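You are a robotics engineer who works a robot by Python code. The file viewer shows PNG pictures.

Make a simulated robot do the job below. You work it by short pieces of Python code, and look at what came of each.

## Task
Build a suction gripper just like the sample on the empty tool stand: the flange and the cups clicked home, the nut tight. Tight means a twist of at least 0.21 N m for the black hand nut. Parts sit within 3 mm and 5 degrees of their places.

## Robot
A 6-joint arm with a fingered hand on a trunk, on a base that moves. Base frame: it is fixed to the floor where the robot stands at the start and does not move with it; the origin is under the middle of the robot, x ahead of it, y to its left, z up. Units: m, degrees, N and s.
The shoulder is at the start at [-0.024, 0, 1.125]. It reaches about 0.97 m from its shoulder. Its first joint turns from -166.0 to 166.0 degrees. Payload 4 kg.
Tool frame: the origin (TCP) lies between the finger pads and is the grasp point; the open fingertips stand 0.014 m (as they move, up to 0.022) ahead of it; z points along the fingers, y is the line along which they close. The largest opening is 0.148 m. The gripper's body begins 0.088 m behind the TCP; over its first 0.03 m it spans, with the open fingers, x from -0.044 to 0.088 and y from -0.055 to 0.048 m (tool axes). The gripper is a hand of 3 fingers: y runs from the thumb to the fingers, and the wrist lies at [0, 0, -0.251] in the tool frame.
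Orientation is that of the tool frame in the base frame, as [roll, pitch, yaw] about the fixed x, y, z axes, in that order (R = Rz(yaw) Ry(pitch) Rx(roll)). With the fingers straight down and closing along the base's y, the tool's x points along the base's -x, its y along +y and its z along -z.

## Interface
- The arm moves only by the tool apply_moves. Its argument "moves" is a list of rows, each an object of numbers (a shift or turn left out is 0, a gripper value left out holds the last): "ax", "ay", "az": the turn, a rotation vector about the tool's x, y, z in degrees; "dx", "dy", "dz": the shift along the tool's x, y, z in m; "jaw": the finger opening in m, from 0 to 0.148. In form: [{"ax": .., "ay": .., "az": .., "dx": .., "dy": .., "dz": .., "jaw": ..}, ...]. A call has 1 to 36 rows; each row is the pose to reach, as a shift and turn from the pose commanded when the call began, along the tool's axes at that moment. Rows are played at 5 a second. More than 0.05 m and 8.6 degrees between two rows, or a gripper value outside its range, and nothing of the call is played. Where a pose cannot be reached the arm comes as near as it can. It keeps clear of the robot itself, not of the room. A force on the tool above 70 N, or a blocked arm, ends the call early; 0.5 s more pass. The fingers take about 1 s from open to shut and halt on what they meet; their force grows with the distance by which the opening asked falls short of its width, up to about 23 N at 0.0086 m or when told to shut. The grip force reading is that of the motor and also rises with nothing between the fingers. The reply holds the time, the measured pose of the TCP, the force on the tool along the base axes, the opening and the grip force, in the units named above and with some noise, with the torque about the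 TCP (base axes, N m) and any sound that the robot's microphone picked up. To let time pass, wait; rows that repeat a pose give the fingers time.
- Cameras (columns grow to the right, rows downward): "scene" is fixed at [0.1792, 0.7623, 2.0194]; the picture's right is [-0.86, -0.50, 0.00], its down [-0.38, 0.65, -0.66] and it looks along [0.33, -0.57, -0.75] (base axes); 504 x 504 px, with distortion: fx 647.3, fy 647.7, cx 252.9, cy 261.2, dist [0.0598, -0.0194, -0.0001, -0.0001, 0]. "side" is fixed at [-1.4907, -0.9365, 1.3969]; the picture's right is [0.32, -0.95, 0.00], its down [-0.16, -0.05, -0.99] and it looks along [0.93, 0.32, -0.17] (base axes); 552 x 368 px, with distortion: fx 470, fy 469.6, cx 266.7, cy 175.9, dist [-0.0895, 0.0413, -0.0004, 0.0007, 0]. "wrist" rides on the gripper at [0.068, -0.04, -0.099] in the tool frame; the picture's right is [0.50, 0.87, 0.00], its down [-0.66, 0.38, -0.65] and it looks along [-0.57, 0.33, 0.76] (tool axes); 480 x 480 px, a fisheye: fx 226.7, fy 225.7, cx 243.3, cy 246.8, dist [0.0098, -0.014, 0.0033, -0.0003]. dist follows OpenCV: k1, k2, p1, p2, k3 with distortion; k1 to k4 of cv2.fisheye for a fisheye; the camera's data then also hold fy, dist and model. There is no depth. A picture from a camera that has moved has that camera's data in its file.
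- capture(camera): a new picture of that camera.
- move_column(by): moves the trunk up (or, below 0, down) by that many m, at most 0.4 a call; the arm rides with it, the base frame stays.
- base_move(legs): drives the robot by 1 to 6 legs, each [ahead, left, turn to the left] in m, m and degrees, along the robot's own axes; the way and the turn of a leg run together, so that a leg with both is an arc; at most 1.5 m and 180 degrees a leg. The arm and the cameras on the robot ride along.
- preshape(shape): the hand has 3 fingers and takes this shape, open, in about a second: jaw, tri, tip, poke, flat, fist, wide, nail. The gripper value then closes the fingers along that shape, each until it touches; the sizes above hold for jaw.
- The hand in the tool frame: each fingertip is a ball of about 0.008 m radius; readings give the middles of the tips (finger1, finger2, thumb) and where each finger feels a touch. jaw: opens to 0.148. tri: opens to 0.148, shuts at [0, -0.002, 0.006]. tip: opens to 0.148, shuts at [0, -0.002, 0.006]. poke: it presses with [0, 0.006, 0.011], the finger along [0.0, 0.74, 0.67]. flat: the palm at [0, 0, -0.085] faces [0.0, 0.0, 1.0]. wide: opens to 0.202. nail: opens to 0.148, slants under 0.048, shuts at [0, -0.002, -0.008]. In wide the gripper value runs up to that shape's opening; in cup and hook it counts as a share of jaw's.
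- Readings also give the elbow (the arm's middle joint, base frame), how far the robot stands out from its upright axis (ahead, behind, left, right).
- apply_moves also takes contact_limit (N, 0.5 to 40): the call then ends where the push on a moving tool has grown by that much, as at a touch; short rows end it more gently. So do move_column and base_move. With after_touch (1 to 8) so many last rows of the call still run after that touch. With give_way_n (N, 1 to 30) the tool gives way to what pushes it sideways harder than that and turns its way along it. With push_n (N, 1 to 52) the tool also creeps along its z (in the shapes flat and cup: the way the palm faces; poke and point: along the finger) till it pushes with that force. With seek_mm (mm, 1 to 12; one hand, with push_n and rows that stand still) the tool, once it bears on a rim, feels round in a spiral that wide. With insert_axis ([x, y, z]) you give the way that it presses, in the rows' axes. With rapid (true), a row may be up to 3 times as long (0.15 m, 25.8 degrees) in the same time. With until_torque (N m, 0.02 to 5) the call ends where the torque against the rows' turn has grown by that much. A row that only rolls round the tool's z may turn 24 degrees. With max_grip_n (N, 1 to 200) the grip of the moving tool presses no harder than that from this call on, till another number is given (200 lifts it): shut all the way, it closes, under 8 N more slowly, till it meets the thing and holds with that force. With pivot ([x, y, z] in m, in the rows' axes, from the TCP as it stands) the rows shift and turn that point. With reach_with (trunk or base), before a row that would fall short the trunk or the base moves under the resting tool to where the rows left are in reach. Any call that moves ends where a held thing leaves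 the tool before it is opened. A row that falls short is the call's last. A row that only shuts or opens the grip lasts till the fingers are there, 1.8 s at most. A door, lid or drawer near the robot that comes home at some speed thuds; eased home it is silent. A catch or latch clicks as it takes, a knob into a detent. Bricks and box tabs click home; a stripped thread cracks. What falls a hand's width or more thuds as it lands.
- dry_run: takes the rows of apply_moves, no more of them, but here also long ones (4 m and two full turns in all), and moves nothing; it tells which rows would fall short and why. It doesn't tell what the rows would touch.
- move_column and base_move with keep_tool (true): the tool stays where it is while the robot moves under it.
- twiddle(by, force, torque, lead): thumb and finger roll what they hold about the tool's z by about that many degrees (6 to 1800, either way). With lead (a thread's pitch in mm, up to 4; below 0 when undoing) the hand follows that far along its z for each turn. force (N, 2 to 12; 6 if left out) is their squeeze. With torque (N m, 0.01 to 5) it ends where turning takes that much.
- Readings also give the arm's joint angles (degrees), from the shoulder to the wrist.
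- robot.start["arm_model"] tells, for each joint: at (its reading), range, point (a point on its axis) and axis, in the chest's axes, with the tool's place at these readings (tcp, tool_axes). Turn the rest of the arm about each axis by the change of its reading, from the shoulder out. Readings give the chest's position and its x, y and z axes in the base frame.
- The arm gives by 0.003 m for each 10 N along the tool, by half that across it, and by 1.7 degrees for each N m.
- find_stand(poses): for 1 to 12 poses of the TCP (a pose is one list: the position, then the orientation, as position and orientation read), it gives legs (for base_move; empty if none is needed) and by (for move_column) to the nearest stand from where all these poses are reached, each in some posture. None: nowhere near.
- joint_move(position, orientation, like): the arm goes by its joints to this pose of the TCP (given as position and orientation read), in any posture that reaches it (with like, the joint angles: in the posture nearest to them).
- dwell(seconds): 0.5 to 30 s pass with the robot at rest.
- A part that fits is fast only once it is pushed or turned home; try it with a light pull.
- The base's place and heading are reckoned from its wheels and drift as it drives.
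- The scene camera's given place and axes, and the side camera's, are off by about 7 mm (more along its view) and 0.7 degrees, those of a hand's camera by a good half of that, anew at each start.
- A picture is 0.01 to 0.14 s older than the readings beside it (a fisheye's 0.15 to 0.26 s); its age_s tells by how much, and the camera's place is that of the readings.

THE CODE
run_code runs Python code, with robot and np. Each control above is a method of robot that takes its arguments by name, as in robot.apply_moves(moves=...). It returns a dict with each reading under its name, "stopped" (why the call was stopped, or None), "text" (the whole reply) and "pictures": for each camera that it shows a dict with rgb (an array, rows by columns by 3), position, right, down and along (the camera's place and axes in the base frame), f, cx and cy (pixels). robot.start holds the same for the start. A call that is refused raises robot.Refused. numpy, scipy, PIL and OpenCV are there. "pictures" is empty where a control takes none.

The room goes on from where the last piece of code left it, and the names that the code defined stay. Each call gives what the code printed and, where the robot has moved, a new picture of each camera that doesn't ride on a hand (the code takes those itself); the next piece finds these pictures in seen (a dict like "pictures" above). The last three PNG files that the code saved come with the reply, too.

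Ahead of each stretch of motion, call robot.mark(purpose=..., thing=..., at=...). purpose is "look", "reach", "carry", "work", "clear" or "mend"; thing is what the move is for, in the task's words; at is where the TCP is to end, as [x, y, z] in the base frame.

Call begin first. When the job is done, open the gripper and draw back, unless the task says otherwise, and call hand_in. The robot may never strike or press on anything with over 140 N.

Request:
begin()

```text
The code runs in /workdir/runs/start0.
clock: 0.0
position: [0.2813, -0.2022, 1.0791]
orientation: [180.0, 0.0, 179.9]
force: [1.1, -0.1, 0.0]
moment: [0.02, -0.02, -0.01]
gripper_width: 0.1479
finger_force: 0.0
shape: jaw
fingertips: [[0.0707, 0.0409, 0.0061], [-0.0709, 0.0411, 0.0059], [-0.0002, -0.0815, 0.0064]]
joint angles: [36.2, -2.7, 0.0, 121.6, 5.5, 55.0, -129.1]
elbow: [0.0421, -0.0122, 1.4951]
trunk travel left (down, up): [-0.275, 0.042]
robot x, y, heading: [0.0005, 0.0003, 0.0]
stands out: [0.363, 0.278, 0.361, 0.292]
chest position: [-0.0542, -0.0008, 1.1305]
chest axes: [[0.9912, 0.0, -0.1322], [0.0, 1.0, 0.0], [0.1322, 0.0, 0.9912]]
at 0 s; pictures: scene, side
```

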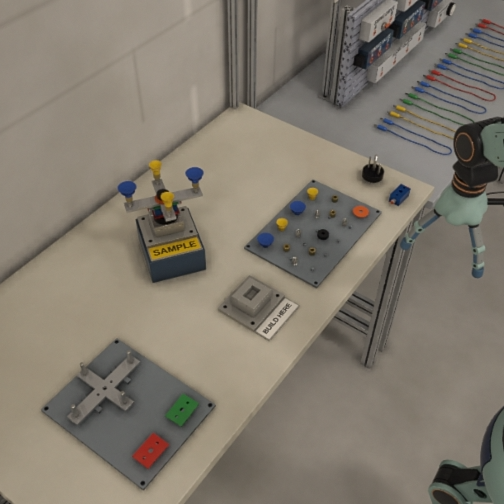

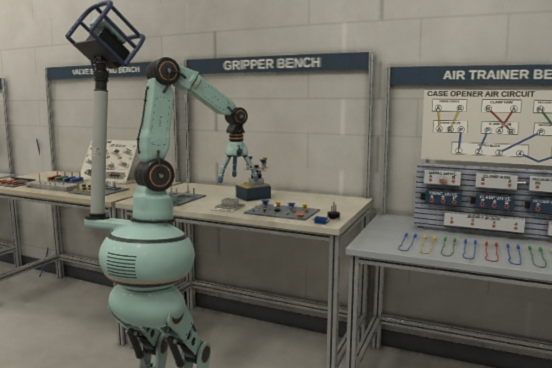

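```python
import cv2, json
from PIL import Image
print({k:v for k,v in robot.start.items() if k not in ('pictures',)})
print([m for m in dir(robot) if not m.startswith('_')])
P0=robot.start['pictures']
for k,v in P0.items(): print(k,{a:b for a,b in v.items() if a!='rgb'})
def save(img,name,box=None,s=1):
    im=Image.fromarray(img)
    if box: im=im.crop(box)
    im=im.resize((int(im.width*s),int(im.height*s)),Image.BICUBIC); im.save(name)
w=robot.capture(camera='wrist')
print(w['text']); print({a:b for a,b in w['pictures']['wrist'].items() if a!='rgb'})
save(w['pictures']['wrist']['rgb'],'w.png',s=2)
save(P0['scene']['rgb'],'a.png',(100,140,240,300),6)
save(P0['scene']['rgb'],'b.png',(210,140,430,350),5)
```

```text
{'stopped': None, 'text': 'clock: 0.0\nposition: [0.2813, -0.2022, 1.0791]\norientation: [180.0, 0.0, 179.9]\nforce: [1.1, -0.1, 0.0]\nmoment: [0.02, -0.02, -0.01]\ngripper_width: 0.1479\nfinger_force: 0.0\nshape: jaw\nfingertips: [[0.0707, 0.0409, 0.0061], [-0.0709, 0.0411, 0.0059], [-0.0002, -0.0815, 0.0064]]\njoint angles: [36.2, -2.7, 0.0, 121.6, 5.5, 55.0, -129.1]\nelbow: [0.0421, -0.0122, 1.4951]\ntrunk travel left (down, up): [-0.275, 0.042]\nrobot x, y, heading: [0.0005, 0.0003, 0.0]\nstands out: [0.363, 0.278, 0.361, 0.292]\nchest position: [-0.0542, -0.0008, 1.1305]\nchest axes: [[0.9912, 0.0, -0.1322], [0.0, 1.0, 0.0], [0.1322, 0.0, 0.9912]]', 'clock': 0.0, 'position': [0.2813, -0.2022, 1.0791], 'orientation': [180.0, 0.0, 179.9], 'force': [1.1, -0.1, 0.0], 'moment': [0.02, -0.02, -0.01], 'gripper_width': 0.1479, 'finger_force': 0.0, 'shape': 'jaw', 'fingertips': [[0.0707, 0.0409, 0.0061], [-0.0709, 0.0411, 0.0059], [-0.0002, -0.0815, 0.0064]], 'joint angles': [36.2, -2.7, 0.0, 121.6, 5.5, 55.0, -129.1], 'elbow': [0.0421, -0.0122, 1.4951], 'trunk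 travel left (down, up)': [-0.275, 0.042], 'robot x, y, heading': [0.0005, 0.0003, 0.0], 'stands out': [0.363, 0.278, 0.361, 0.292], 'chest position': [-0.0542, -0.0008, 1.1305], 'chest axes': [[0.9912, 0.0, -0.1322], [0.0, 1.0, 0.0], [0.1322, 0.0, 0.9912]], 'arm_model': {'at': [36.17, -2.66, 0.0, 121.61, 5.47, 55.02, -129.07], 'range': [[-164.0, 164.0], [-84.0, 118.0], [0.0, 0.0], [2.0, 147.0], [-164.0, 164.0], [-115.0, 115.0], [-172.0, 172.0]], 'point': [[0.03, 0.0, -0.1675], [0.03, 0.0, 0.0], [0.0258, 0.0031, 0.1122], [0.0466, -0.0122, 0.3758], [0.1396, -0.0801, 0.3555], [0.3056, -0.2015, 0.2417], [0.3149, -0.2015, 0.1724]], 'axis': [[0.0, 0.0, -1.0], [0.5902, 0.8073, 0.0], [0.0, 0.0, 0.0], [0.5902, 0.8073, 0.0], [0.7064, -0.5164, -0.484], [0.6247, 0.7764, 0.0834], [0.1323, 0.0, -0.9912]], 'slides': [False, False, False, False, False, False, False], 'tcp': [0.3388, -0.2015, -0.0067], 'tool_axes': [[-0.9912, 0.0, -0.1323], [0.0, 1.0, 0.0], [0.1323, 0.0, -0.9912]]}}
['Refused', 'start']
scene {'position': array([0.1792, 0.7623, 2.0194]), 'right': array([-0.8634, -0.5045,  0.    ]), 'down': array([-0.3775,  0.6462, -0.6633]), 'along': array([ 0.3346, -0.5727, -0.7484]), 'f': 647.3, 'cx': 252.9, 'cy': 261.2, 'fy': 647.7, 'dist': array([ 0.0598, -0.0194, -0.0001, -0.0001,  0.    ]), 'model': 'radial', 'age_s': 0.039}
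wrist {'position': array([ 0.2117, -0.2407,  1.1772]), 'right': array([-0.5007,  0.8656, -0.0015]), 'down': array([0.6553, 0.3801, 0.6528]), 'along': array([ 0.5656,  0.3259, -0.7575]), 'f': 226.7, 'cx': 243.3, 'cy': 246.8, 'fy': 225.7, 'dist': array([ 0.0098, -0.014 ,  0.0033, -0.0003]), 'model': 'fisheye', 'age_s': 0.19}
side {'position': array([-1.4907, -0.9365,  1.3969]), 'right': array([ 0.3215, -0.9469,  0.    ]), 'down': array([-0.1568, -0.0532, -0.9862]), 'along': array([ 0.9338,  0.3171, -0.1656]), 'f': 470.0, 'cx': 266.7, 'cy': 175.9, 'fy': 469.6, 'dist': array([-0.0895,  0.0413, -0.0004,  0.0007,  0.    ]), 'model': 'radial', 'age_s': 0.049}
taken
{'position': array([ 0.2117, -0.2407,  1.1772]), 'right': array([-0.5007,  0.8656, -0.0015]), 'down': array([0.6553, 0.3801, 0.6528]), 'along': array([ 0.5656,  0.3259, -0.7575]), 'f': 226.7, 'cx': 243.3, 'cy': 246.8, 'fy': 225.7, 'dist': array([ 0.0098, -0.014 ,  0.0033, -0.0003]), 'model': 'fisheye', 'age_s': 0.19}
at 0 s; pictures: w.png, a.png, b.png
```

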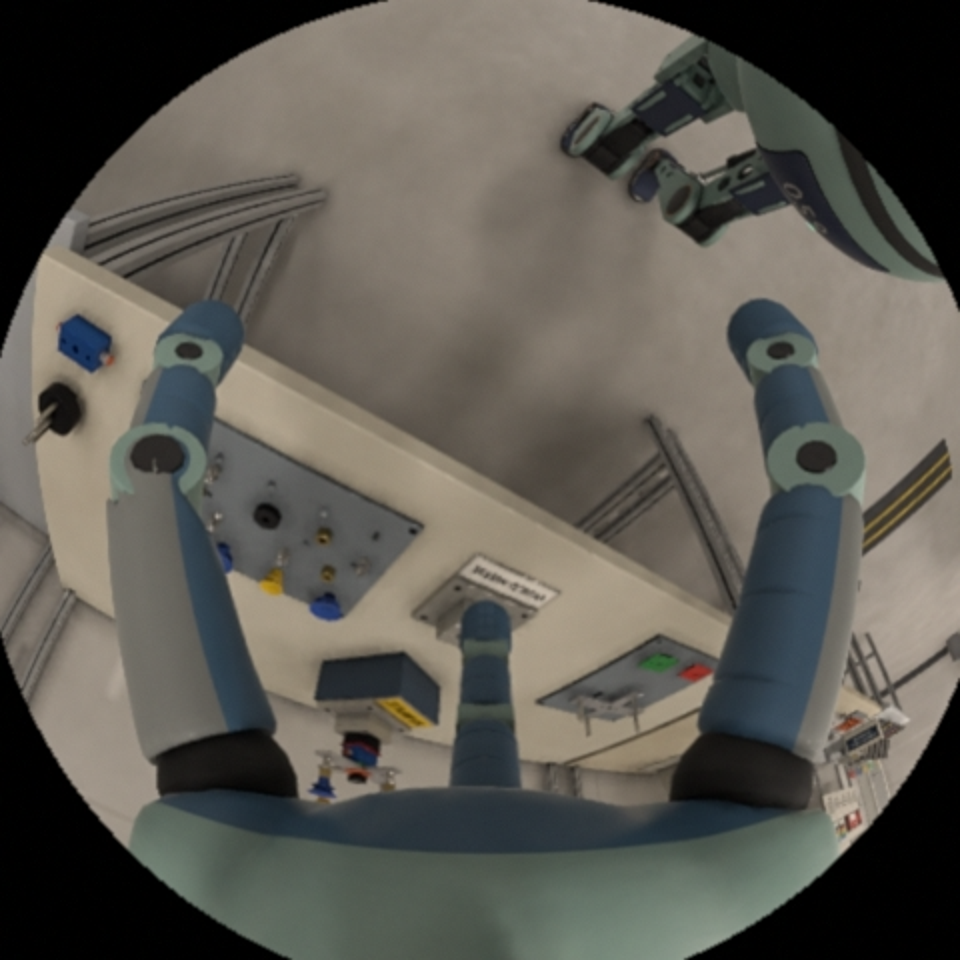

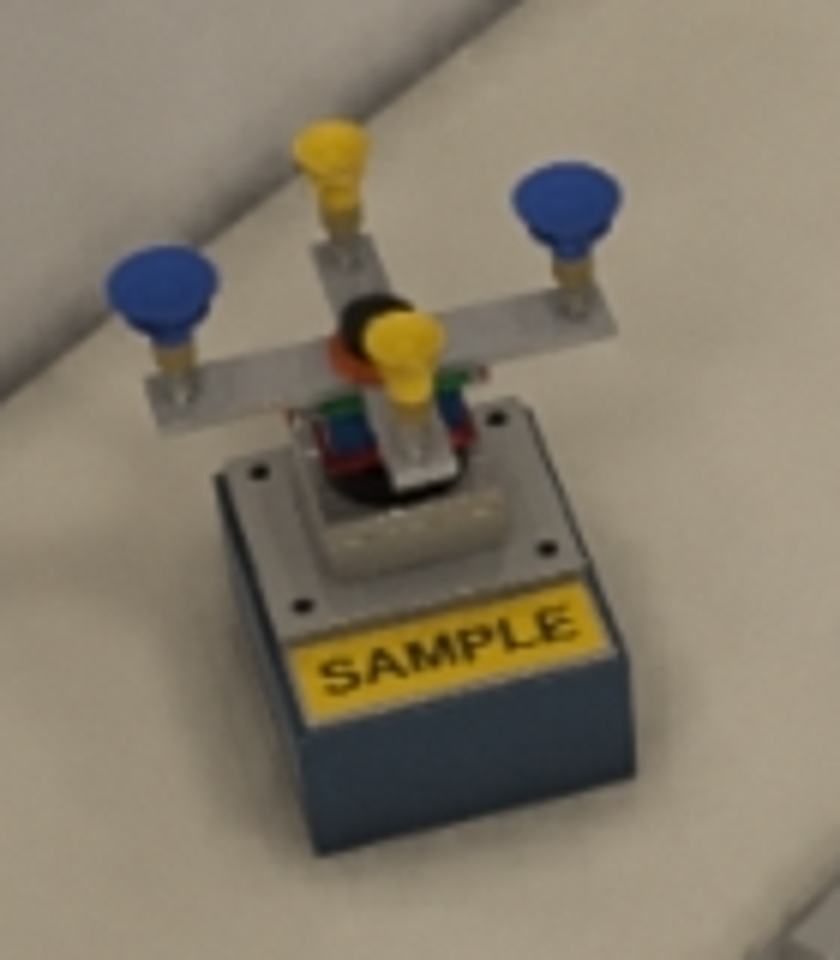

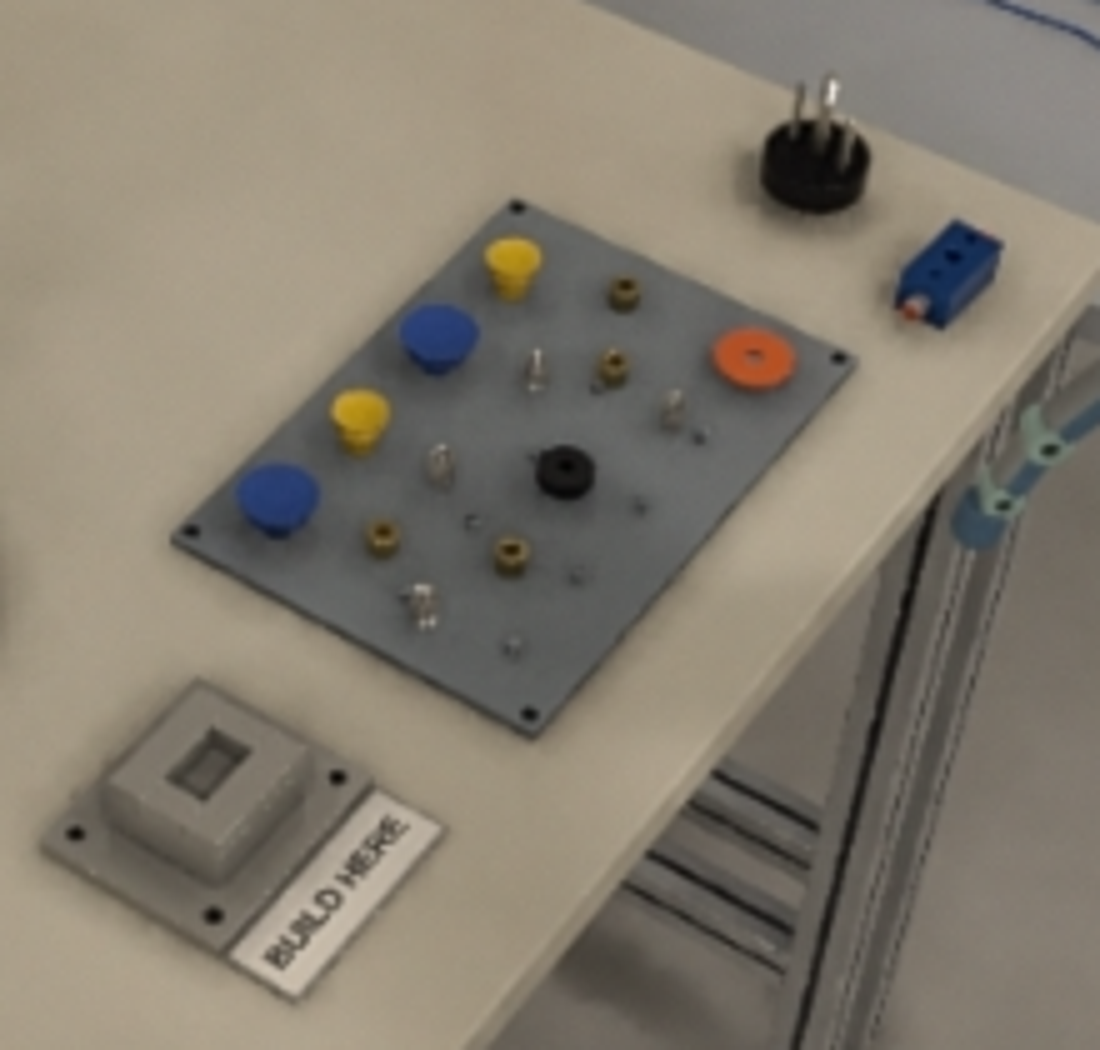

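```python
def avg(cam,n=8):
    ps=[robot.capture(camera=cam)['pictures'][cam] for i in range(n)]
    p=dict(ps[-1]); p['rgb']=np.clip(np.mean([q['rgb'].astype(float) for q in ps],0),0,255).round().astype(np.uint8)
    for k in ('position','right','down','along'): p[k]=np.mean([q[k] for q in ps],0)
    return p
S0=avg('scene',12); D0=avg('side',12); W0=avg('wrist',12)
def save(img,name,box=None,s=1,g=1.0):
    if g!=1: img=(255*(img/255.)**g).astype(np.uint8)
    im=Image.fromarray(img)
    if box: im=im.crop(box)
    im=im.resize((int(im.width*s),int(im.height*s)),Image.LANCZOS); im.save(name)
save(S0['rgb'],'a.png',(30,325,230,495),6)
save(D0['rgb'],'b.png',(160,140,360,240),7)
save(W0['rgb'],'c.png',(130,310,240,410),10,0.7)
```

```text
at 0 s; pictures: a.png, b.png, c.png
```

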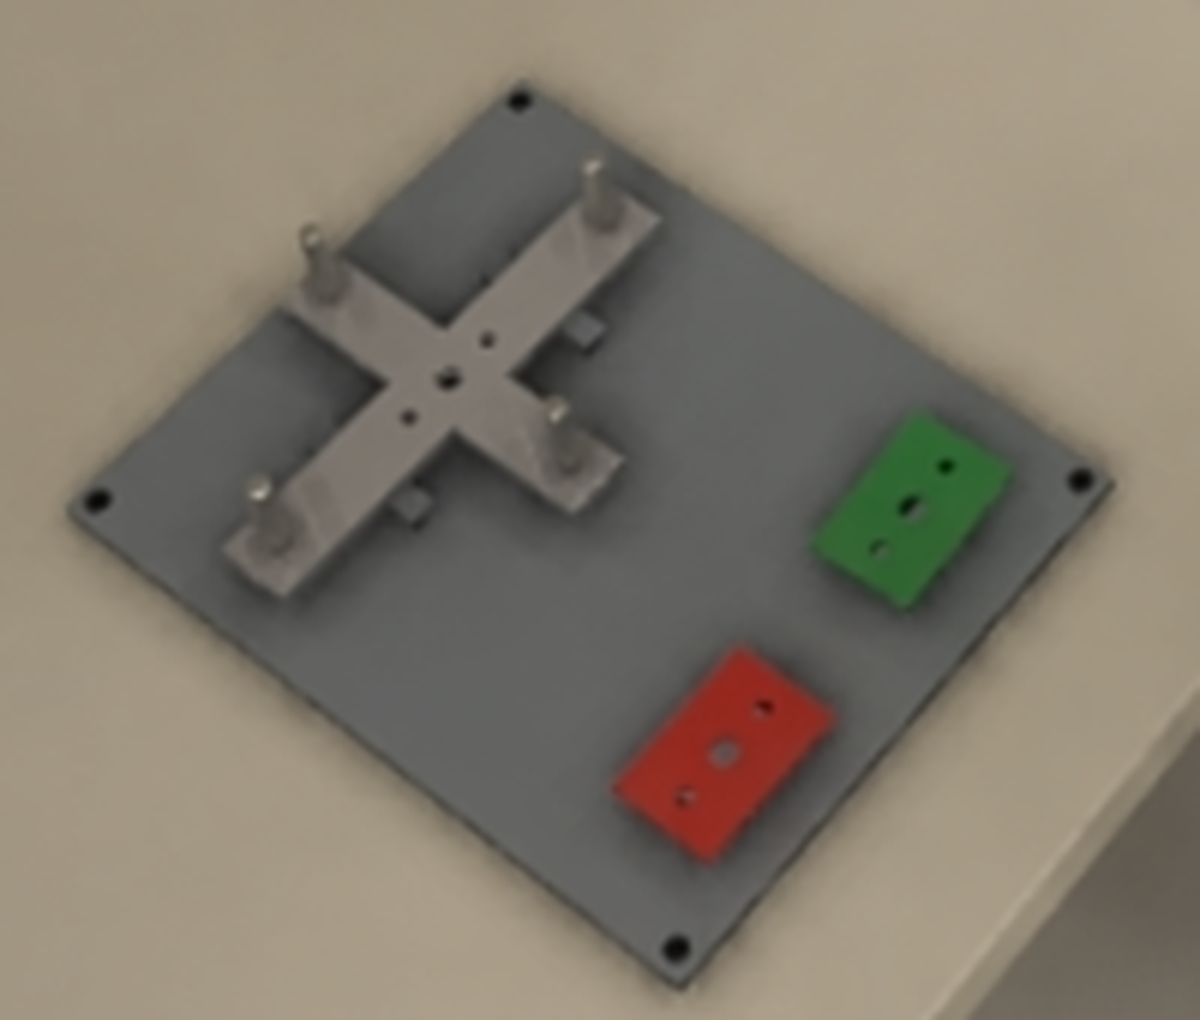

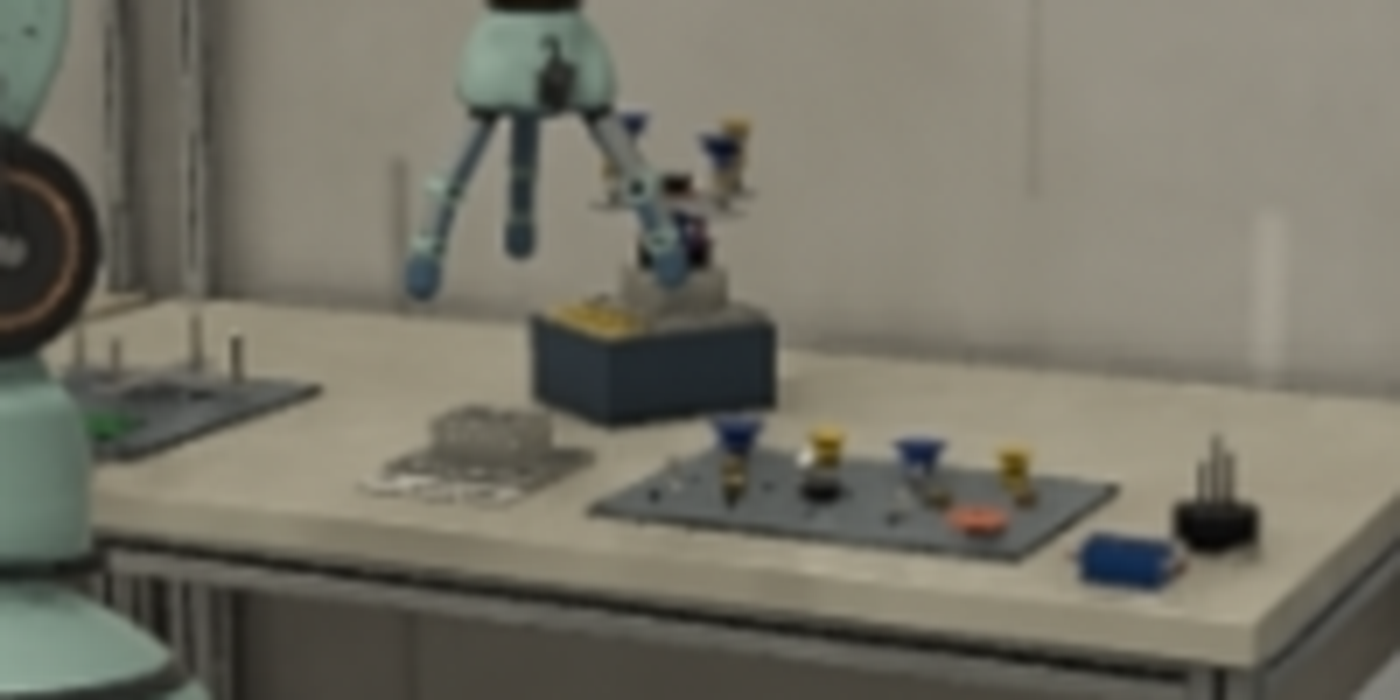

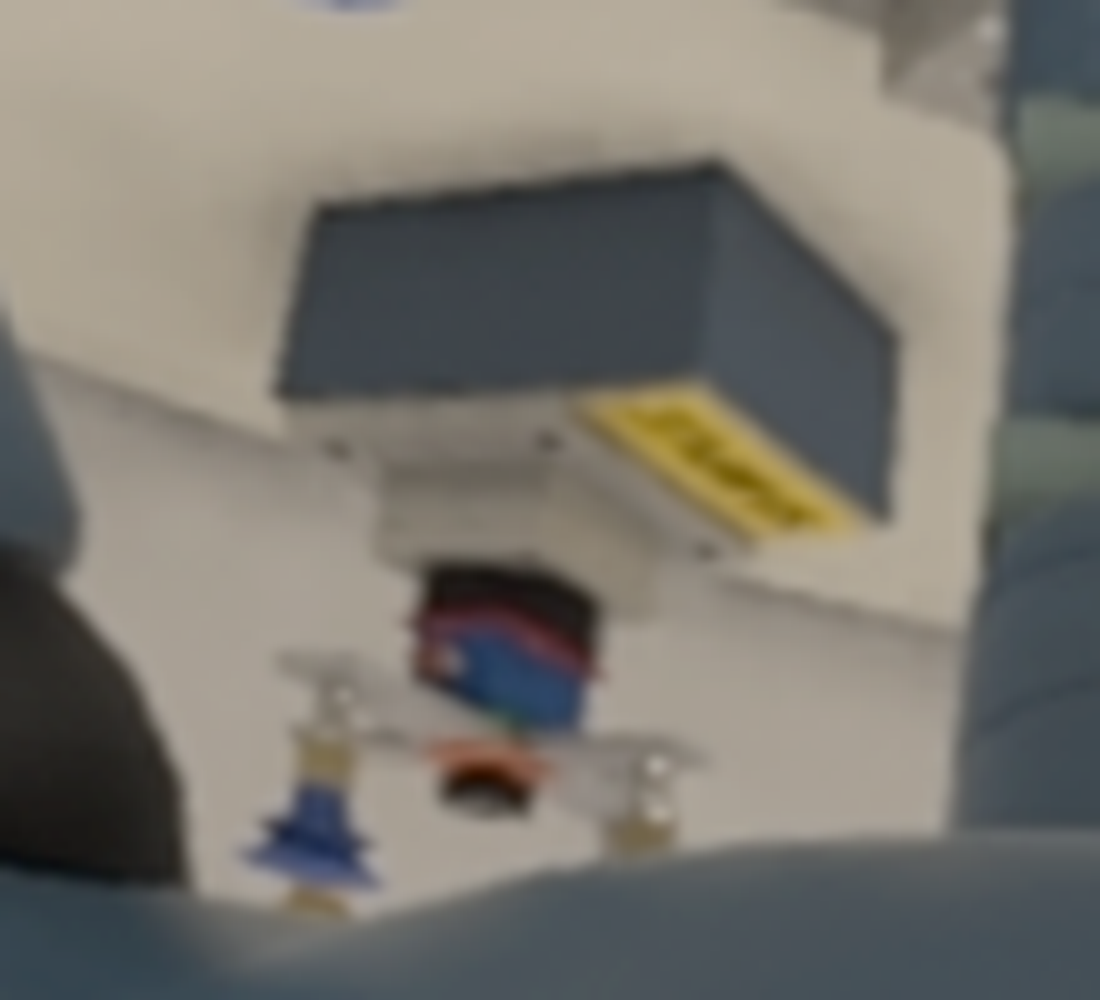

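```python
from scipy.spatial.transform import Rotation as Rot
from scipy.optimize import least_squares
np.set_printoptions(precision=4,suppress=True,linewidth=150)
def KR(p):
    K=np.array([[p['f'],0,p['cx']],[0,p['fy'],p['cy']],[0,0,1.]])
    R=np.array([p['right'],p['down'],p['along']],float)
    U,_,V=np.linalg.svd(R); return K,U@V
def ray(p,uv):
    K,R=KR(p); a=np.array(uv,float).reshape(-1,1,2)
    if p['model']=='fisheye':
        x=(a[:,0,0]-p['cx'])/p['f']; y=(a[:,0,1]-p['cy'])/p['fy']; td=np.hypot(x,y); th=td.copy(); k=p['dist']
        for i in range(20): th=td/(1+k[0]*th**2+k[1]*th**4+k[2]*th**6+k[3]*th**8)
        s=np.sin(th)/np.maximum(td,1e-9); d=np.stack([x*s,y*s,np.cos(th)],1)
    else:
        n=cv2.undistortPoints(a,K,np.array(p['dist']))[:,0]; d=np.c_[n,np.ones(len(n))]
    d=d@R; d/=np.linalg.norm(d,axis=1)[:,None]
    return d[0] if np.ndim(uv)==1 else d
def proj(p,X):
    K,R=KR(p); Y=(np.atleast_2d(np.array(X,float))-p['position'])@R.T
    k=p['dist']
    if p['model']=='fisheye':
        r=np.hypot(Y[:,0],Y[:,1]); th=np.arctan2(r,Y[:,2]); td=th*(1+k[0]*th**2+k[1]*th**4+k[2]*th**6+k[3]*th**8)
        s=td/np.maximum(r,1e-12); x=Y[:,0]*s; y=Y[:,1]*s
    else:
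        x=Y[:,0]/Y[:,2]; y=Y[:,1]/Y[:,2]; r2=x*x+y*y; c=1+k[0]*r2+k[1]*r2**2+k[4]*r2**3
        x,y=x*c+2*k[2]*x*y+k[3]*(r2+2*x*x), y*c+k[2]*(r2+2*y*y)+2*k[3]*x*y
    o=np.stack([x*p['f']+p['cx'],y*p['fy']+p['cy']],1)
    return o[0] if np.ndim(X)==1 else o
def onz(p,uv,z):
    d=ray(p,uv); t=(z-p['position'][2])/d[...,2]; return p['position']+d*np.asarray(t)[...,None]
def tri(obs):
    A=np.zeros((3,3));b=np.zeros(3)
    for p,uv in obs:
        d=ray(p,uv); M=np.eye(3)-np.outer(d,d); A+=M;b+=M@p['position']
    X=np.linalg.solve(A,b)
    return X,[np.round(proj(p,X)-uv,1).tolist() for p,uv in obs]
def cr(u,v,x0,y0,s): return np.array([x0+(u+.5)/s-.5,y0+(v+.5)/s-.5])
sb=lambda u,v:cr(u,v,210,140,5); sa=lambda u,v:cr(u,v,100,140,6); sc=lambda u,v:cr(u,v,30,325,6)
w0=lambda u,v:cr(u,v,0,0,2); d0=lambda u,v:cr(u,v,160,140,7)
print('tray corner',tri([(S0,sb(529,714)),(W0,w0(413,531))]))
print('nut',tri([(S0,sb(565,466)),(W0,w0(265,518)),(D0,d0(820,488))]))
print('blue',tri([(S0,sb(278,492)),(W0,w0(326,611)),(D0,d0(738,422))]))
print('yel',tri([(S0,sb(360,408)),(W0,w0(271,587)),(D0,d0(826,432))]))
print('flange tip',tri([(S0,sb(831,78)),(W0,w0(26,441)),(D0,d0(1217,434))]))
print('ejector',tri([(S0,sb(954,256)),(W0,w0(77,349)),(D0,d0(1128,540))]))
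print('green',tri([(S0,sc(912,508)),(W0,w0(658,662))]))
print('red',tri([(S0,sc(723,754)),(W0,w0(695,672))]))
print('sample nut',tri([(S0,sa(378,318)),(W0,cr(488,800,130,310,10)),(D0,d0(677,178))]))
print('sample blue',tri([(S0,sa(567,196)),(W0,cr(312,868,130,310,10)),(D0,d0(720,139))]))
print('box',tri([(S0,sa(634,776)),(W0,cr(718,160,130,310,10)),(D0,d0(610,426))]))
```

```text
tray corner (array([ 0.5381, -0.1431,  0.8543]), [[0.5, 1.2], [-1.1, 1.0]])
nut (array([ 0.5888, -0.2852,  0.8689]), [[1.1, 0.6], [1.4, 2.0], [0.9, 0.2]])
blue (array([ 0.697 , -0.1862,  0.8834]), [[0.7, 0.5], [0.1, 1.8], [0.3, 0.5]])
yel (array([ 0.6895, -0.257 ,  0.8832]), [[1.0, 0.5], [1.0, 2.0], [0.7, 0.4]])
flange tip (array([ 0.5699, -0.5592,  0.9303]), [[2.8, -0.5], [2.7, 2.8], [0.8, 0.2]])
ejector (array([ 0.4766, -0.5207,  0.8782]), [[2.8, -0.6], [2.0, 3.5], [0.5, 0.4]])
green (array([0.6134, 0.2915, 0.8685]), [[1.4, 2.3], [-1.2, 1.2]])
red (array([0.6156, 0.3911, 0.8691]), [[1.6, 2.5], [-1.1, 1.1]])
sample nut (array([ 0.8977, -0.0658,  1.0317]), [[-0.0, 1.1], [-0.5, 0.2], [0.1, -0.2]])
sample blue (array([ 0.8466, -0.1217,  1.0723]), [[0.1, 1.0], [0.5, -0.1], [0.5, -0.4]])
box (array([ 0.7854, -0.052 ,  0.8526]), [[0.4, 0.2], [-0.0, 1.0], [0.1, 0.4]])
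at 0 s; pictures: none, as the robot has not moved
```

```python
for n,uv,z in [('stand hole',sb(208,765),0.885),('stand bolts',sb(75,833),.858),('',sb(213,915),.858),('',sb(337,777),.858),
 ('edge',sb(470,1040),.85),('edge',sb(1095,245),.85),('edge',sc(920,1015),.85),('edge2',sb(590,2),.85),
 ('cross',sc(449,378),.87),('post',sc(270,540),.87),('post',sc(602,215),.87),('post',sc(325,290),.87),('post',sc(568,460),.87),
 ('green',sc(912,508),.86),('red',sc(723,754),.86),('flange',sb(815,155),.88),('ej',sb(954,256),.875),('washer',sb(755,357),.86),
 ('y2',sb(513,255),.883),('b2',sb(440,330),.883),('tray',sb(191,530),.855),('tray',sb(517,207),.855),('tray',sb(838,357),.855),('tray',sb(529,714),.855),
 ('sbolt',sa(259,470),.925),('sbolt',sa(497,417),.925),('sbolt',sa(302,606),.925),('sbolt',sa(547,549),.925)]:
    print(n,onz(S0,uv,z))
poses=[[0.57,-0.56,0.87,180,0,180],[0.62,0,0.9,180,0,180]]
print(robot.find_stand(poses=poses)['text'])
poses=[[0.57,-0.56,0.87,180,0,180],[0.62,0,0.9,180,0,180],[0.76,0.35,0.87,180,0,180],[0.69,-0.4,0.87,180,0,180]]
print(robot.find_stand(poses=poses)['text'])
save(D0['rgb'],'a.png',(40,0,380,368),3)
save(S0['rgb'],'b.png',(235,170,395,295),8,0.8)
save(S0['rgb'],'c.png',(345,140,425,220),12,0.6)
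```

```text
stand hole [ 0.6422 -0.0226  0.885 ]
stand bolts [0.6852 0.0229 0.858 ]
 [0.6084 0.0308 0.858 ]
 [ 0.5986 -0.065   0.858 ]
edge [0.4822 0.0271 0.85  ]
edge [ 0.428 -0.592  0.85 ]
edge [0.5268 0.4198 0.85  ]
edge2 [ 0.7515 -0.6443  0.85  ]
cross [0.7798 0.3271 0.87  ]
post [0.7918 0.4028 0.87  ]
post [0.7751 0.2502 0.87  ]
post [0.8381 0.3213 0.87  ]
post [0.7263 0.3316 0.87  ]
green [0.6219 0.2852 0.86  ]
red [0.6246 0.3857 0.86  ]
flange [ 0.5754 -0.5506  0.88  ]
ej [ 0.4828 -0.5185  0.875 ]
washer [ 0.5458 -0.4127  0.86  ]
y2 [ 0.6779 -0.396   0.883 ]
b2 [ 0.6844 -0.3272  0.883 ]
tray [ 0.7364 -0.1666  0.855 ]
tray [ 0.7056 -0.4597  0.855 ]
tray [ 0.5106 -0.4391  0.855 ]
tray [ 0.5405 -0.1453  0.855 ]
sbolt [ 0.9663 -0.0616  0.925 ]
sbolt [ 0.9017 -0.1348  0.925 ]
sbolt [ 0.9071 -0.0098  0.925 ]
sbolt [ 0.8426 -0.0831  0.925 ]
legs: [[0.15, -0.225, 0.0]]
by: 0.0
legs: [[0.375, -0.075, 0.0]]
by: -0.1
at 0 s; pictures: scene, side, a.png, b.png, c.png
```

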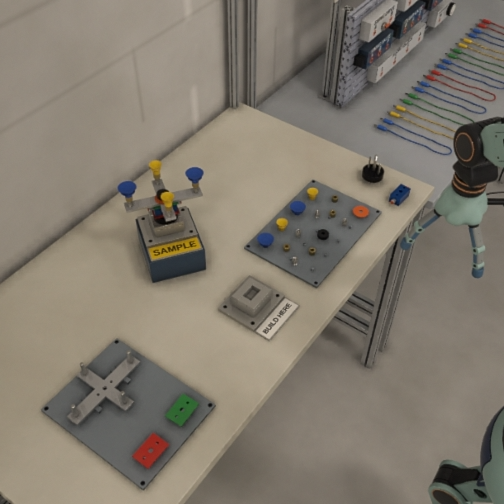

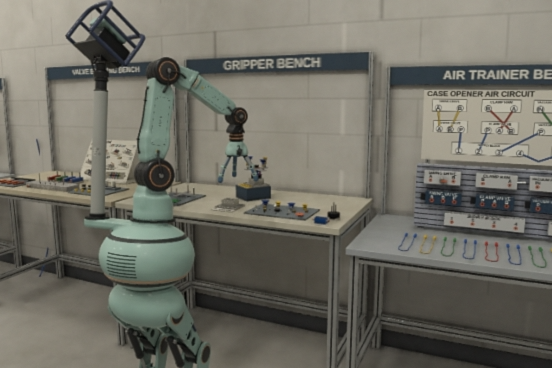

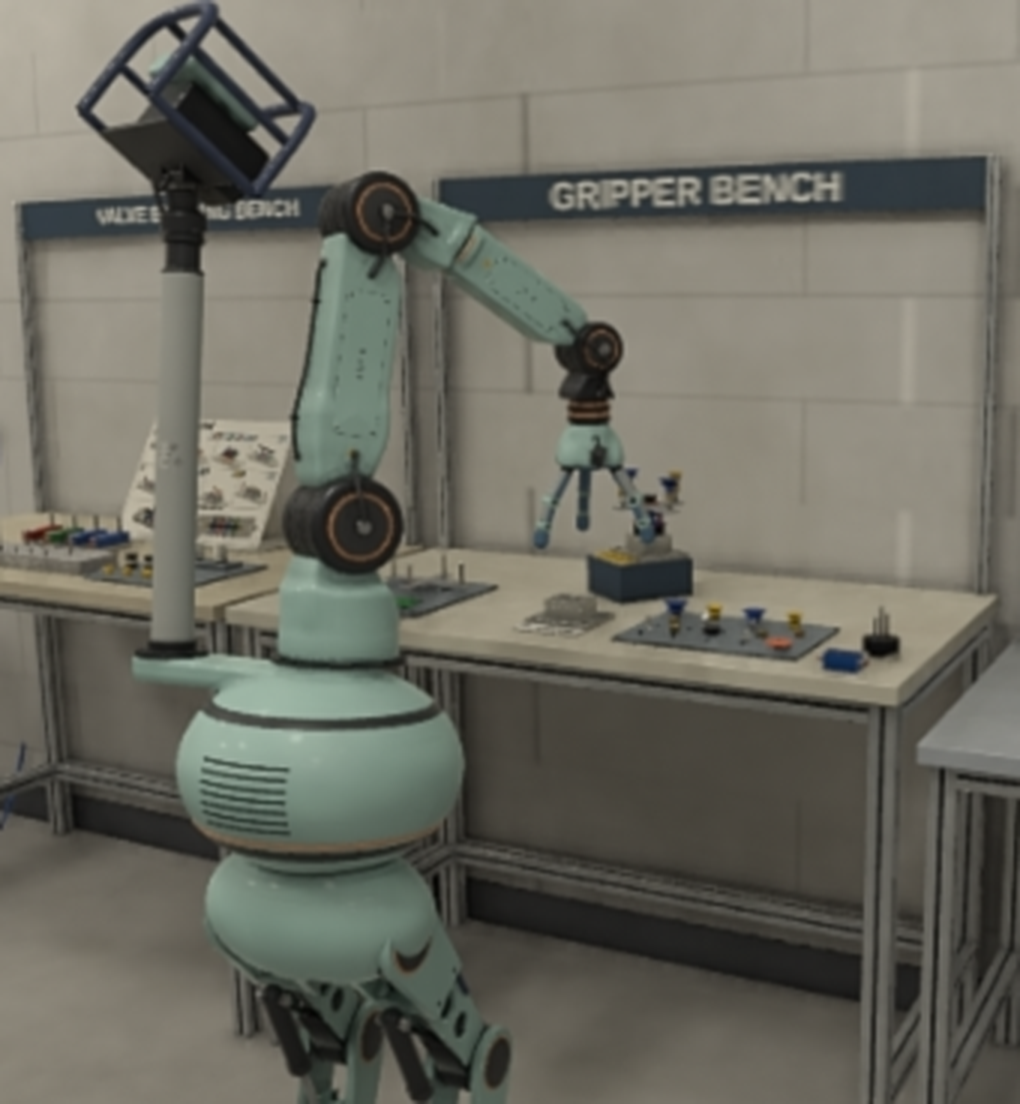

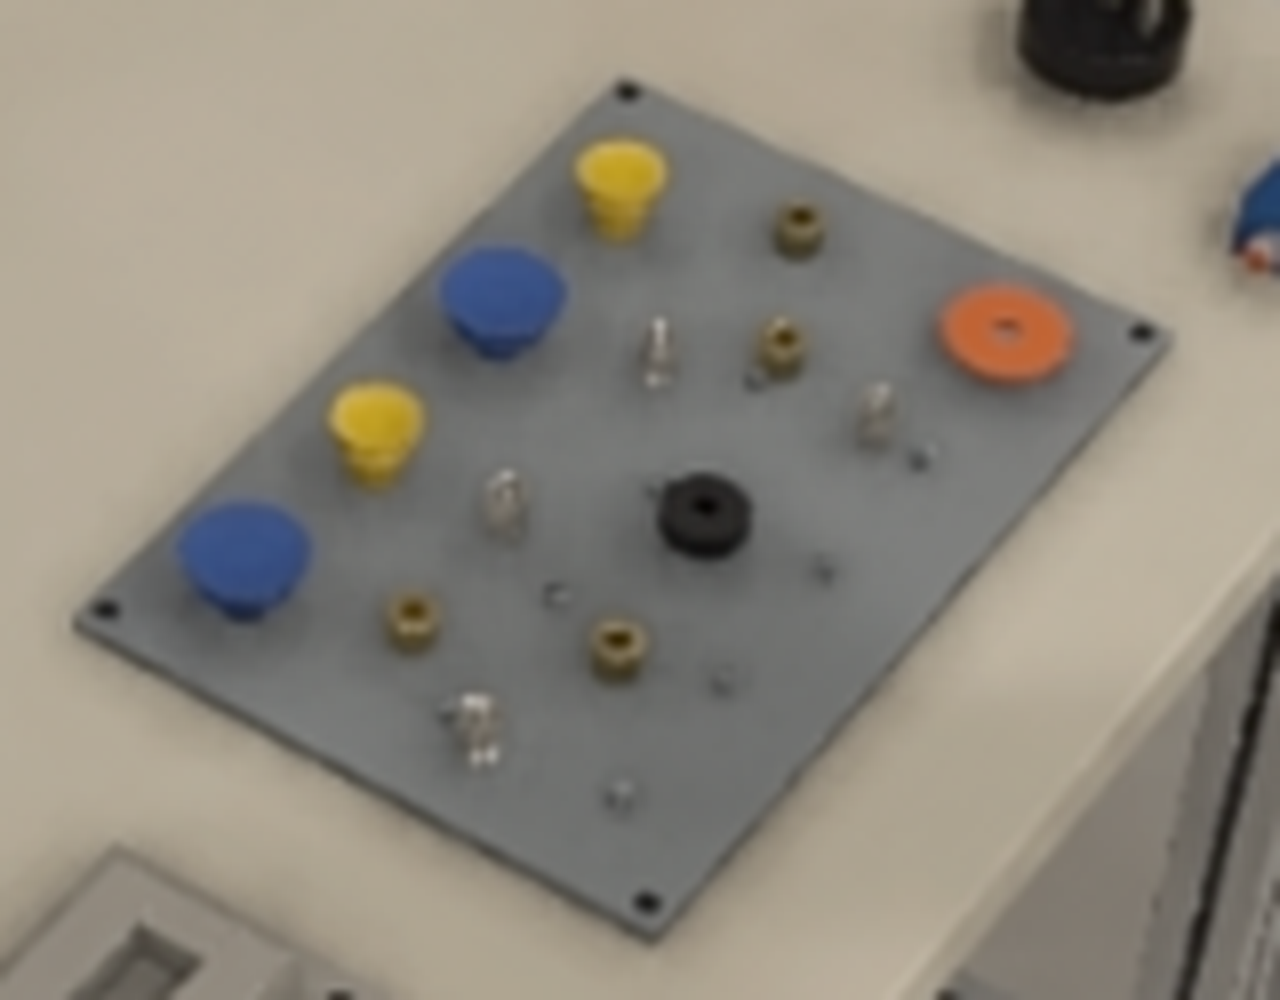

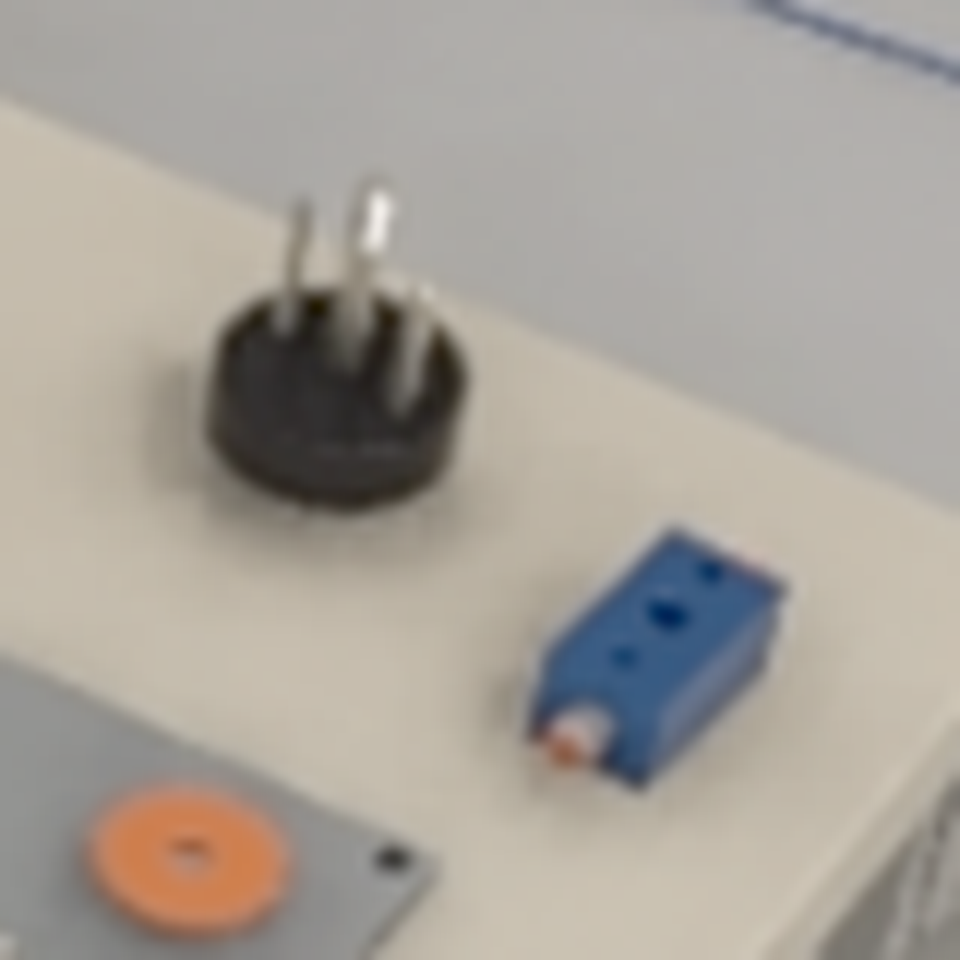

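```python
def ony(p,uv,y):
    d=ray(p,uv); t=(y-p['position'][1])/d[1]; return p['position']+d*t,t
c,t=ony(D0,[147.2,255],0); print(c,t, np.arccos(ray(D0,[99.3,255])@ray(D0,[195,255]))/2*t)
c,t=ony(D0,[147,305],0); print(c,t)
print('knee',ony(D0,[210,355],-0.12))
print('feet',onz(S0,[432,492],0.03),onz(W0,[282,75],0.03),onz(W0,[316,95],0.03))
AM=robot.start['arm_model']
def fk(q):
    T=np.eye(4); pts=[]
    for i in range(7):
        a=np.array(AM['axis'][i]); 
        pts.append((T@np.r_[AM['point'][i],1])[:3])
        if np.linalg.norm(a)<0.5: continue
        R=Rot.from_rotvec(a/np.linalg.norm(a)*np.radians(q[i]-AM['at'][i])).as_matrix(); p=np.array(AM['point'][i])
        M=np.eye(4); M[:3,:3]=R; M[:3,3]=p-R@p; T=T@M
    return (T@np.r_[AM['tcp'],1])[:3], T[:3,:3]@np.array(AM['tool_axes']).T, pts
for q in ([0,0,0,0,0,0,0],[0,90,0,2,0,0,0],[0,0,0,90,0,90,0],[0,0,0,90,0,90,-165]):
    p,R,pts=fk(q); print(q,p,Rot.from_matrix(R).as_euler('xyz',degrees=True),pts[5],np.linalg.norm(pts[5]-pts[1]))
for pose in ([0.78,0.33,0.87,180,0,180],[0.57,-0.56,0.87,180,0,180],[0.62,0.39,0.87,180,0,180],[0.68,-0.4,0.87,180,0,180],[0.64,-0.02,1.05,180,0,180]):
    print(pose,robot.find_stand(poses=[pose])['text'])
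```

```text
[-0.0889  0.      0.8306] 1.7784513086394762 0.1708047660524119
[-0.1077  0.      0.6427] 1.8326328002454095
knee (array([ 0.1598, -0.12  ,  0.3138]), np.float64(2.1363359433905686))
feet [ 0.1088 -0.216   0.03  ] [ 0.068  -0.1193  0.03  ] [0.0556 0.0707 0.03  ]
[0, 0, 0, 0, 0, 0, 0] [0.03   0.     0.9707] [ 0.0028  0.0011 90.0001] [ 0.0301 -0.      0.7201] 0.7200671134673103
[0, 90, 0, 2, 0, 0, 0] [ 1.0016  0.     -0.0209] [92.0028  0.0001 90.0014] [ 0.7512 -0.     -0.0122] 0.7212833247164467
[0, 0, 0, 90, 0, 90, 0] [0.4137 0.     0.1618] [-179.9972    0.0032   90.0004] [ 0.4136 -0.      0.4124] 0.5632457653941377
[0, 0, 0, 90, 0, 90, -165] [ 0.4137 -0.      0.1618] [ 179.9981   -0.0038 -104.9996] [ 0.4136 -0.      0.4124] 0.5632457653941377
[0.78, 0.33, 0.87, 180, 0, 180] legs: [[0.3, 0.075, 0.0]]
by: 0.0
[0.57, -0.56, 0.87, 180, 0, 180] legs: [[0.225, -0.15, 0.0]]
by: 0.0
[0.62, 0.39, 0.87, 180, 0, 180] legs: [[0.15, 0.15, 0.0]]
by: 0.0
[0.68, -0.4, 0.87, 180, 0, 180] legs: [[0.225, -0.075, 0.0]]
by: 0.0
[0.64, -0.02, 1.05, 180, 0, 180] legs: [[0.15, 0.0, 0.0]]
by: 0.0
at 0 s; pictures: scene, side
```

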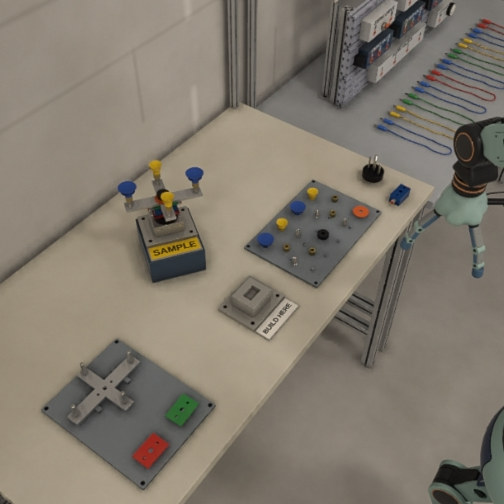

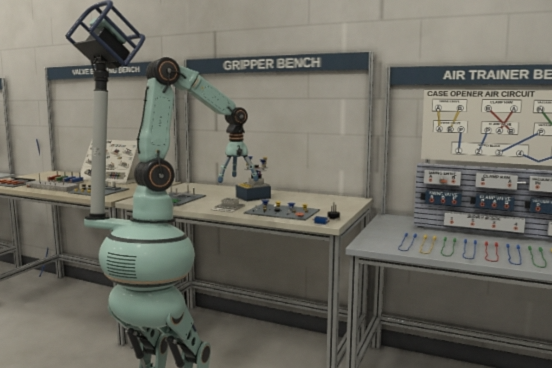

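```python
for i in range(4):
    c=robot.capture(camera='wrist'); p=c['pictures']['wrist']; print(list(c.keys()),p['position'].tolist(),p['right'].tolist(),p['along'].tolist())
def RT(r): return np.array(r['position'],float),Rot.from_euler('xyz',r['orientation'],degrees=True).as_matrix()
p,R=RT(robot.start)
print(R.T@(W0['position']-p), KR(W0)[1]@R)
im=cv2.resize(W0['rgb'],None,fx=3,fy=3,interpolation=cv2.INTER_CUBIC)
for t in robot.start['fingertips']:
    X=p+R@np.array(t); uv=proj(W0,X); d=np.linalg.norm(X-W0['position'])
    v=(X-W0['position'])/d; a=np.cross(v,[0,0,1]); a/=np.linalg.norm(a); b=np.cross(v,a)
    for th in np.arange(0,6.28,.2):
        q=proj(W0,X+0.008*(a*np.cos(th)+b*np.sin(th))); cv2.circle(im,tuple(((q+.5)*3-.5).round().astype(int)),1,(255,0,0),-1)
Image.fromarray(im).save('a.png')
import os; print(os.listdir('.'))
```

```text
['stopped', 'text', 'taken', 'pictures'] [0.2117, -0.2407, 1.1772] [-0.5007, 0.8656, -0.0015] [0.5656, 0.3259, -0.7575]
['stopped', 'text', 'taken', 'pictures'] [0.2117, -0.2407, 1.1772] [-0.5007, 0.8656, -0.0015] [0.5656, 0.3259, -0.7575]
['stopped', 'text', 'taken', 'pictures'] [0.2117, -0.2407, 1.1772] [-0.5007, 0.8656, -0.0015] [0.5656, 0.3259, -0.7575]
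['stopped', 'text', 'taken', 'pictures'] [0.2117, -0.2407, 1.1772] [-0.5007, 0.8656, -0.0015] [0.5656, 0.3259, -0.7575]
[ 0.0695 -0.0386 -0.0981] [[ 0.5022  0.8647  0.0015]
 [-0.6546  0.3813 -0.6528]
 [-0.5651  0.3269  0.7575]]
['now.json', '.link', '.new', 'a.png', '.mark', 'c.png', 'w.png', '.shown', 'printed.txt', 'pics', 'b.png']
at 0 s; pictures: a.png
```

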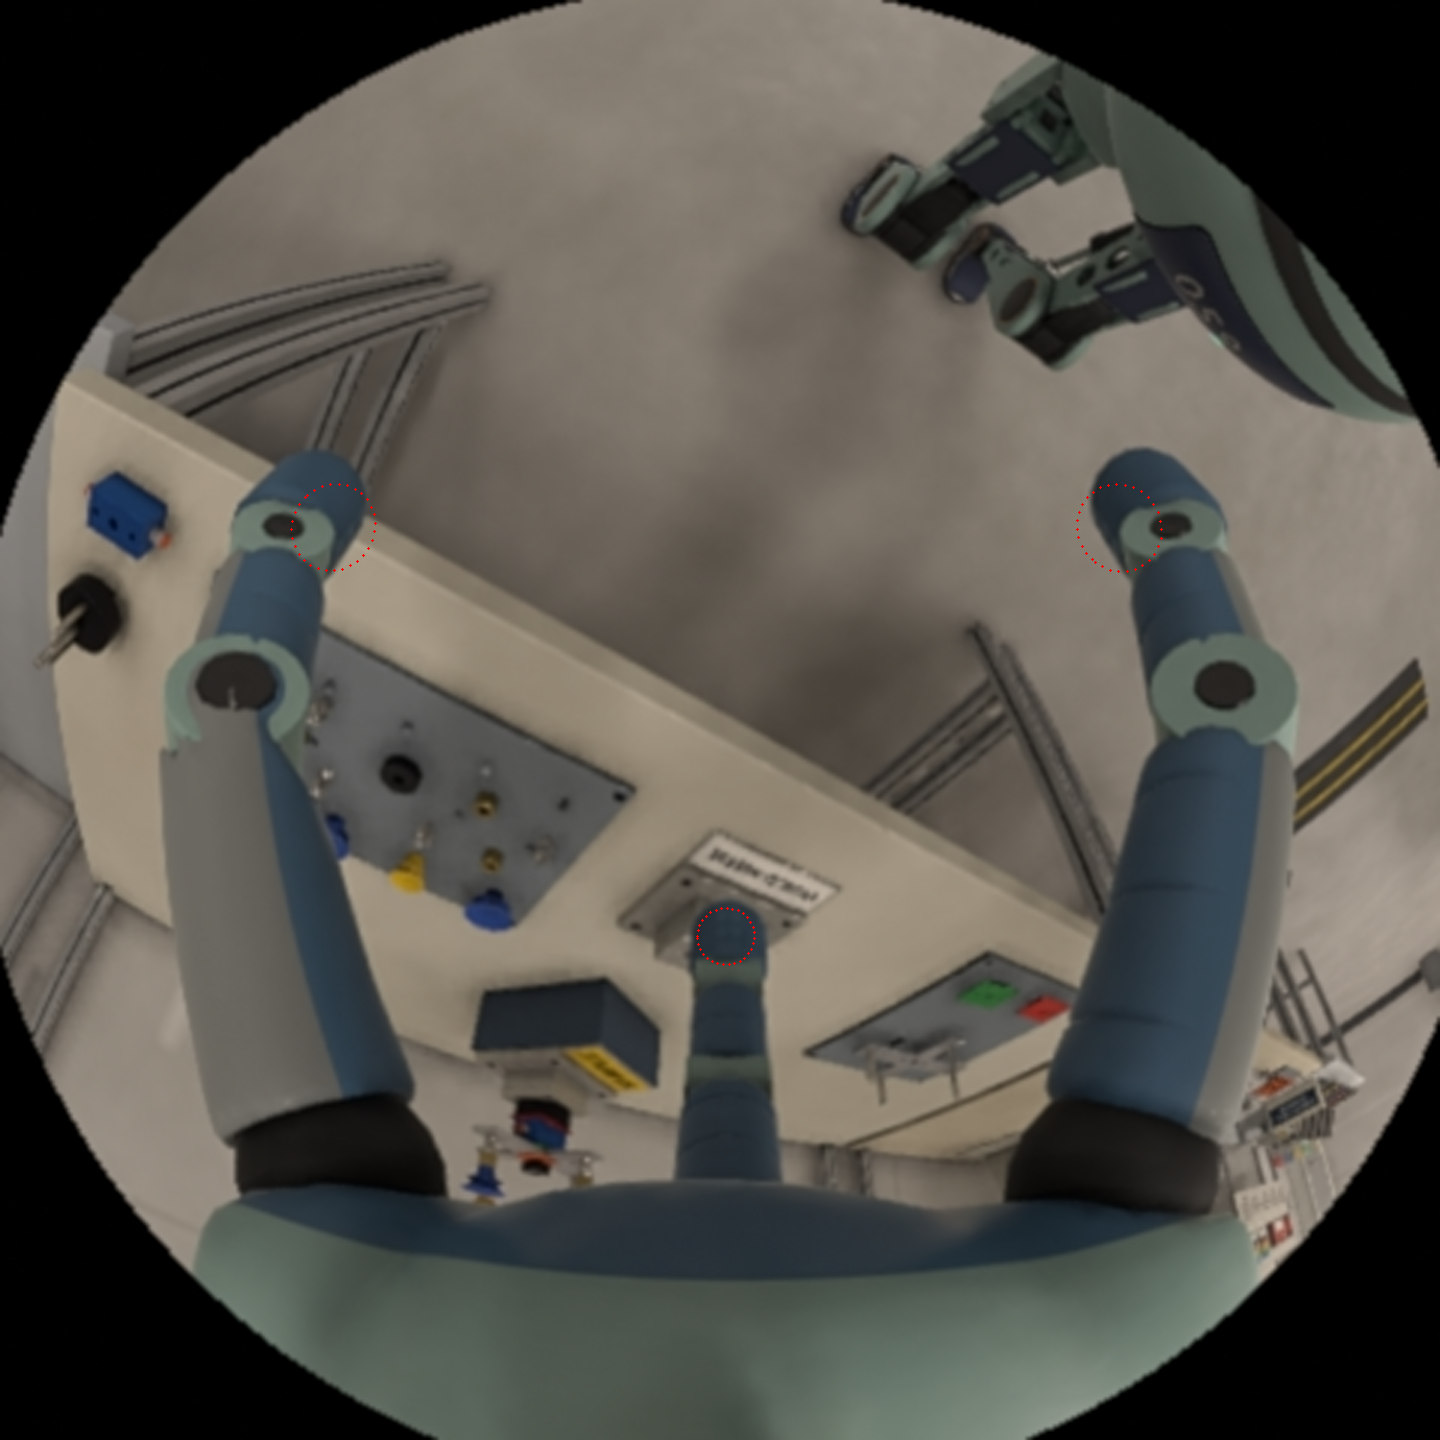

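```python
LOG=[]; PICS={}
class St: pass
st=St(); st.r=robot.start; st.jaw=0.148
def upd(r,show=True):
    st.r=r; LOG.append({k:v for k,v in r.items() if k!='pictures'})
    if show:
        keys=('clock','position','orientation','force','moment','gripper_width','finger_force')
        print(' | '.join(f"{k[:6]} {r.get(k)}" for k in keys))
        known=set(robot.start.keys())
        ex={k:v for k,v in r.items() if k not in known}
        if ex: print('   ',ex)
        if r['stopped']: print('   STOP:',r['stopped'])
    return r
def snap(name,n=6):
    p=avg('wrist',n); p['tp'],p['tR']=RT(st.r); p['tips']=np.array(st.r['fingertips']); p['w']=st.r['gripper_width']; p['q']=st.r['joint angles']; PICS[name]=p; return p
W0['tp'],W0['tR']=RT(robot.start); W0['tips']=np.array(robot.start['fingertips']); PICS['w0']=W0
robot.mark(purpose='look',thing='sample',at=[0.59,-0.26,1.079])
r=upd(robot.base_move(legs=[[0.31,-0.06,0]])); print(r['text'])
p=snap('w1'); print(p['tR'].T@(p['position']-p['tp']), KR(p)[1]@p['tR'])
save(p['rgb'],'a.png',s=3)
```

```text
clock 2.5 | positi [0.5866, -0.2603, 1.0792] | orient [180.0, 0.0, 179.8] | force [0.0, 0.2, 0.7] | moment [-0.01, -0.03, 0.0] | grippe 0.1479 | finger 0.1
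clock: 2.5
position: [0.5866, -0.2603, 1.0792]
orientation: [180.0, 0.0, 179.8]
force: [0.0, 0.2, 0.7]
moment: [-0.01, -0.03, 0.0]
gripper_width: 0.1479
finger_force: 0.1
shape: jaw
fingertips: [[0.0707, 0.0409, 0.0061], [-0.0709, 0.0411, 0.0059], [-0.0002, -0.0815, 0.0064]]
joint angles: [36.2, -2.7, 0.0, 121.6, 5.5, 55.0, -129.1]
elbow: [0.3513, -0.0714, 1.4951]
trunk travel left (down, up): [-0.275, 0.042]
robot x, y, heading: [0.3039, -0.0586, -0.2]
stands out: [0.364, 0.278, 0.361, 0.292]
chest position: [0.2524, -0.0591, 1.1301]
chest axes: [[0.9912, -0.0045, -0.1326], [0.0045, 1.0, 0.0], [0.1326, -0.0006, 0.9912]]
[ 0.069  -0.0395 -0.0974] [[ 0.4993  0.8664  0.0001]
 [-0.6557  0.3779 -0.6536]
 [-0.5664  0.3263  0.7568]]
at 2 s; pictures: scene, side, a.png
```

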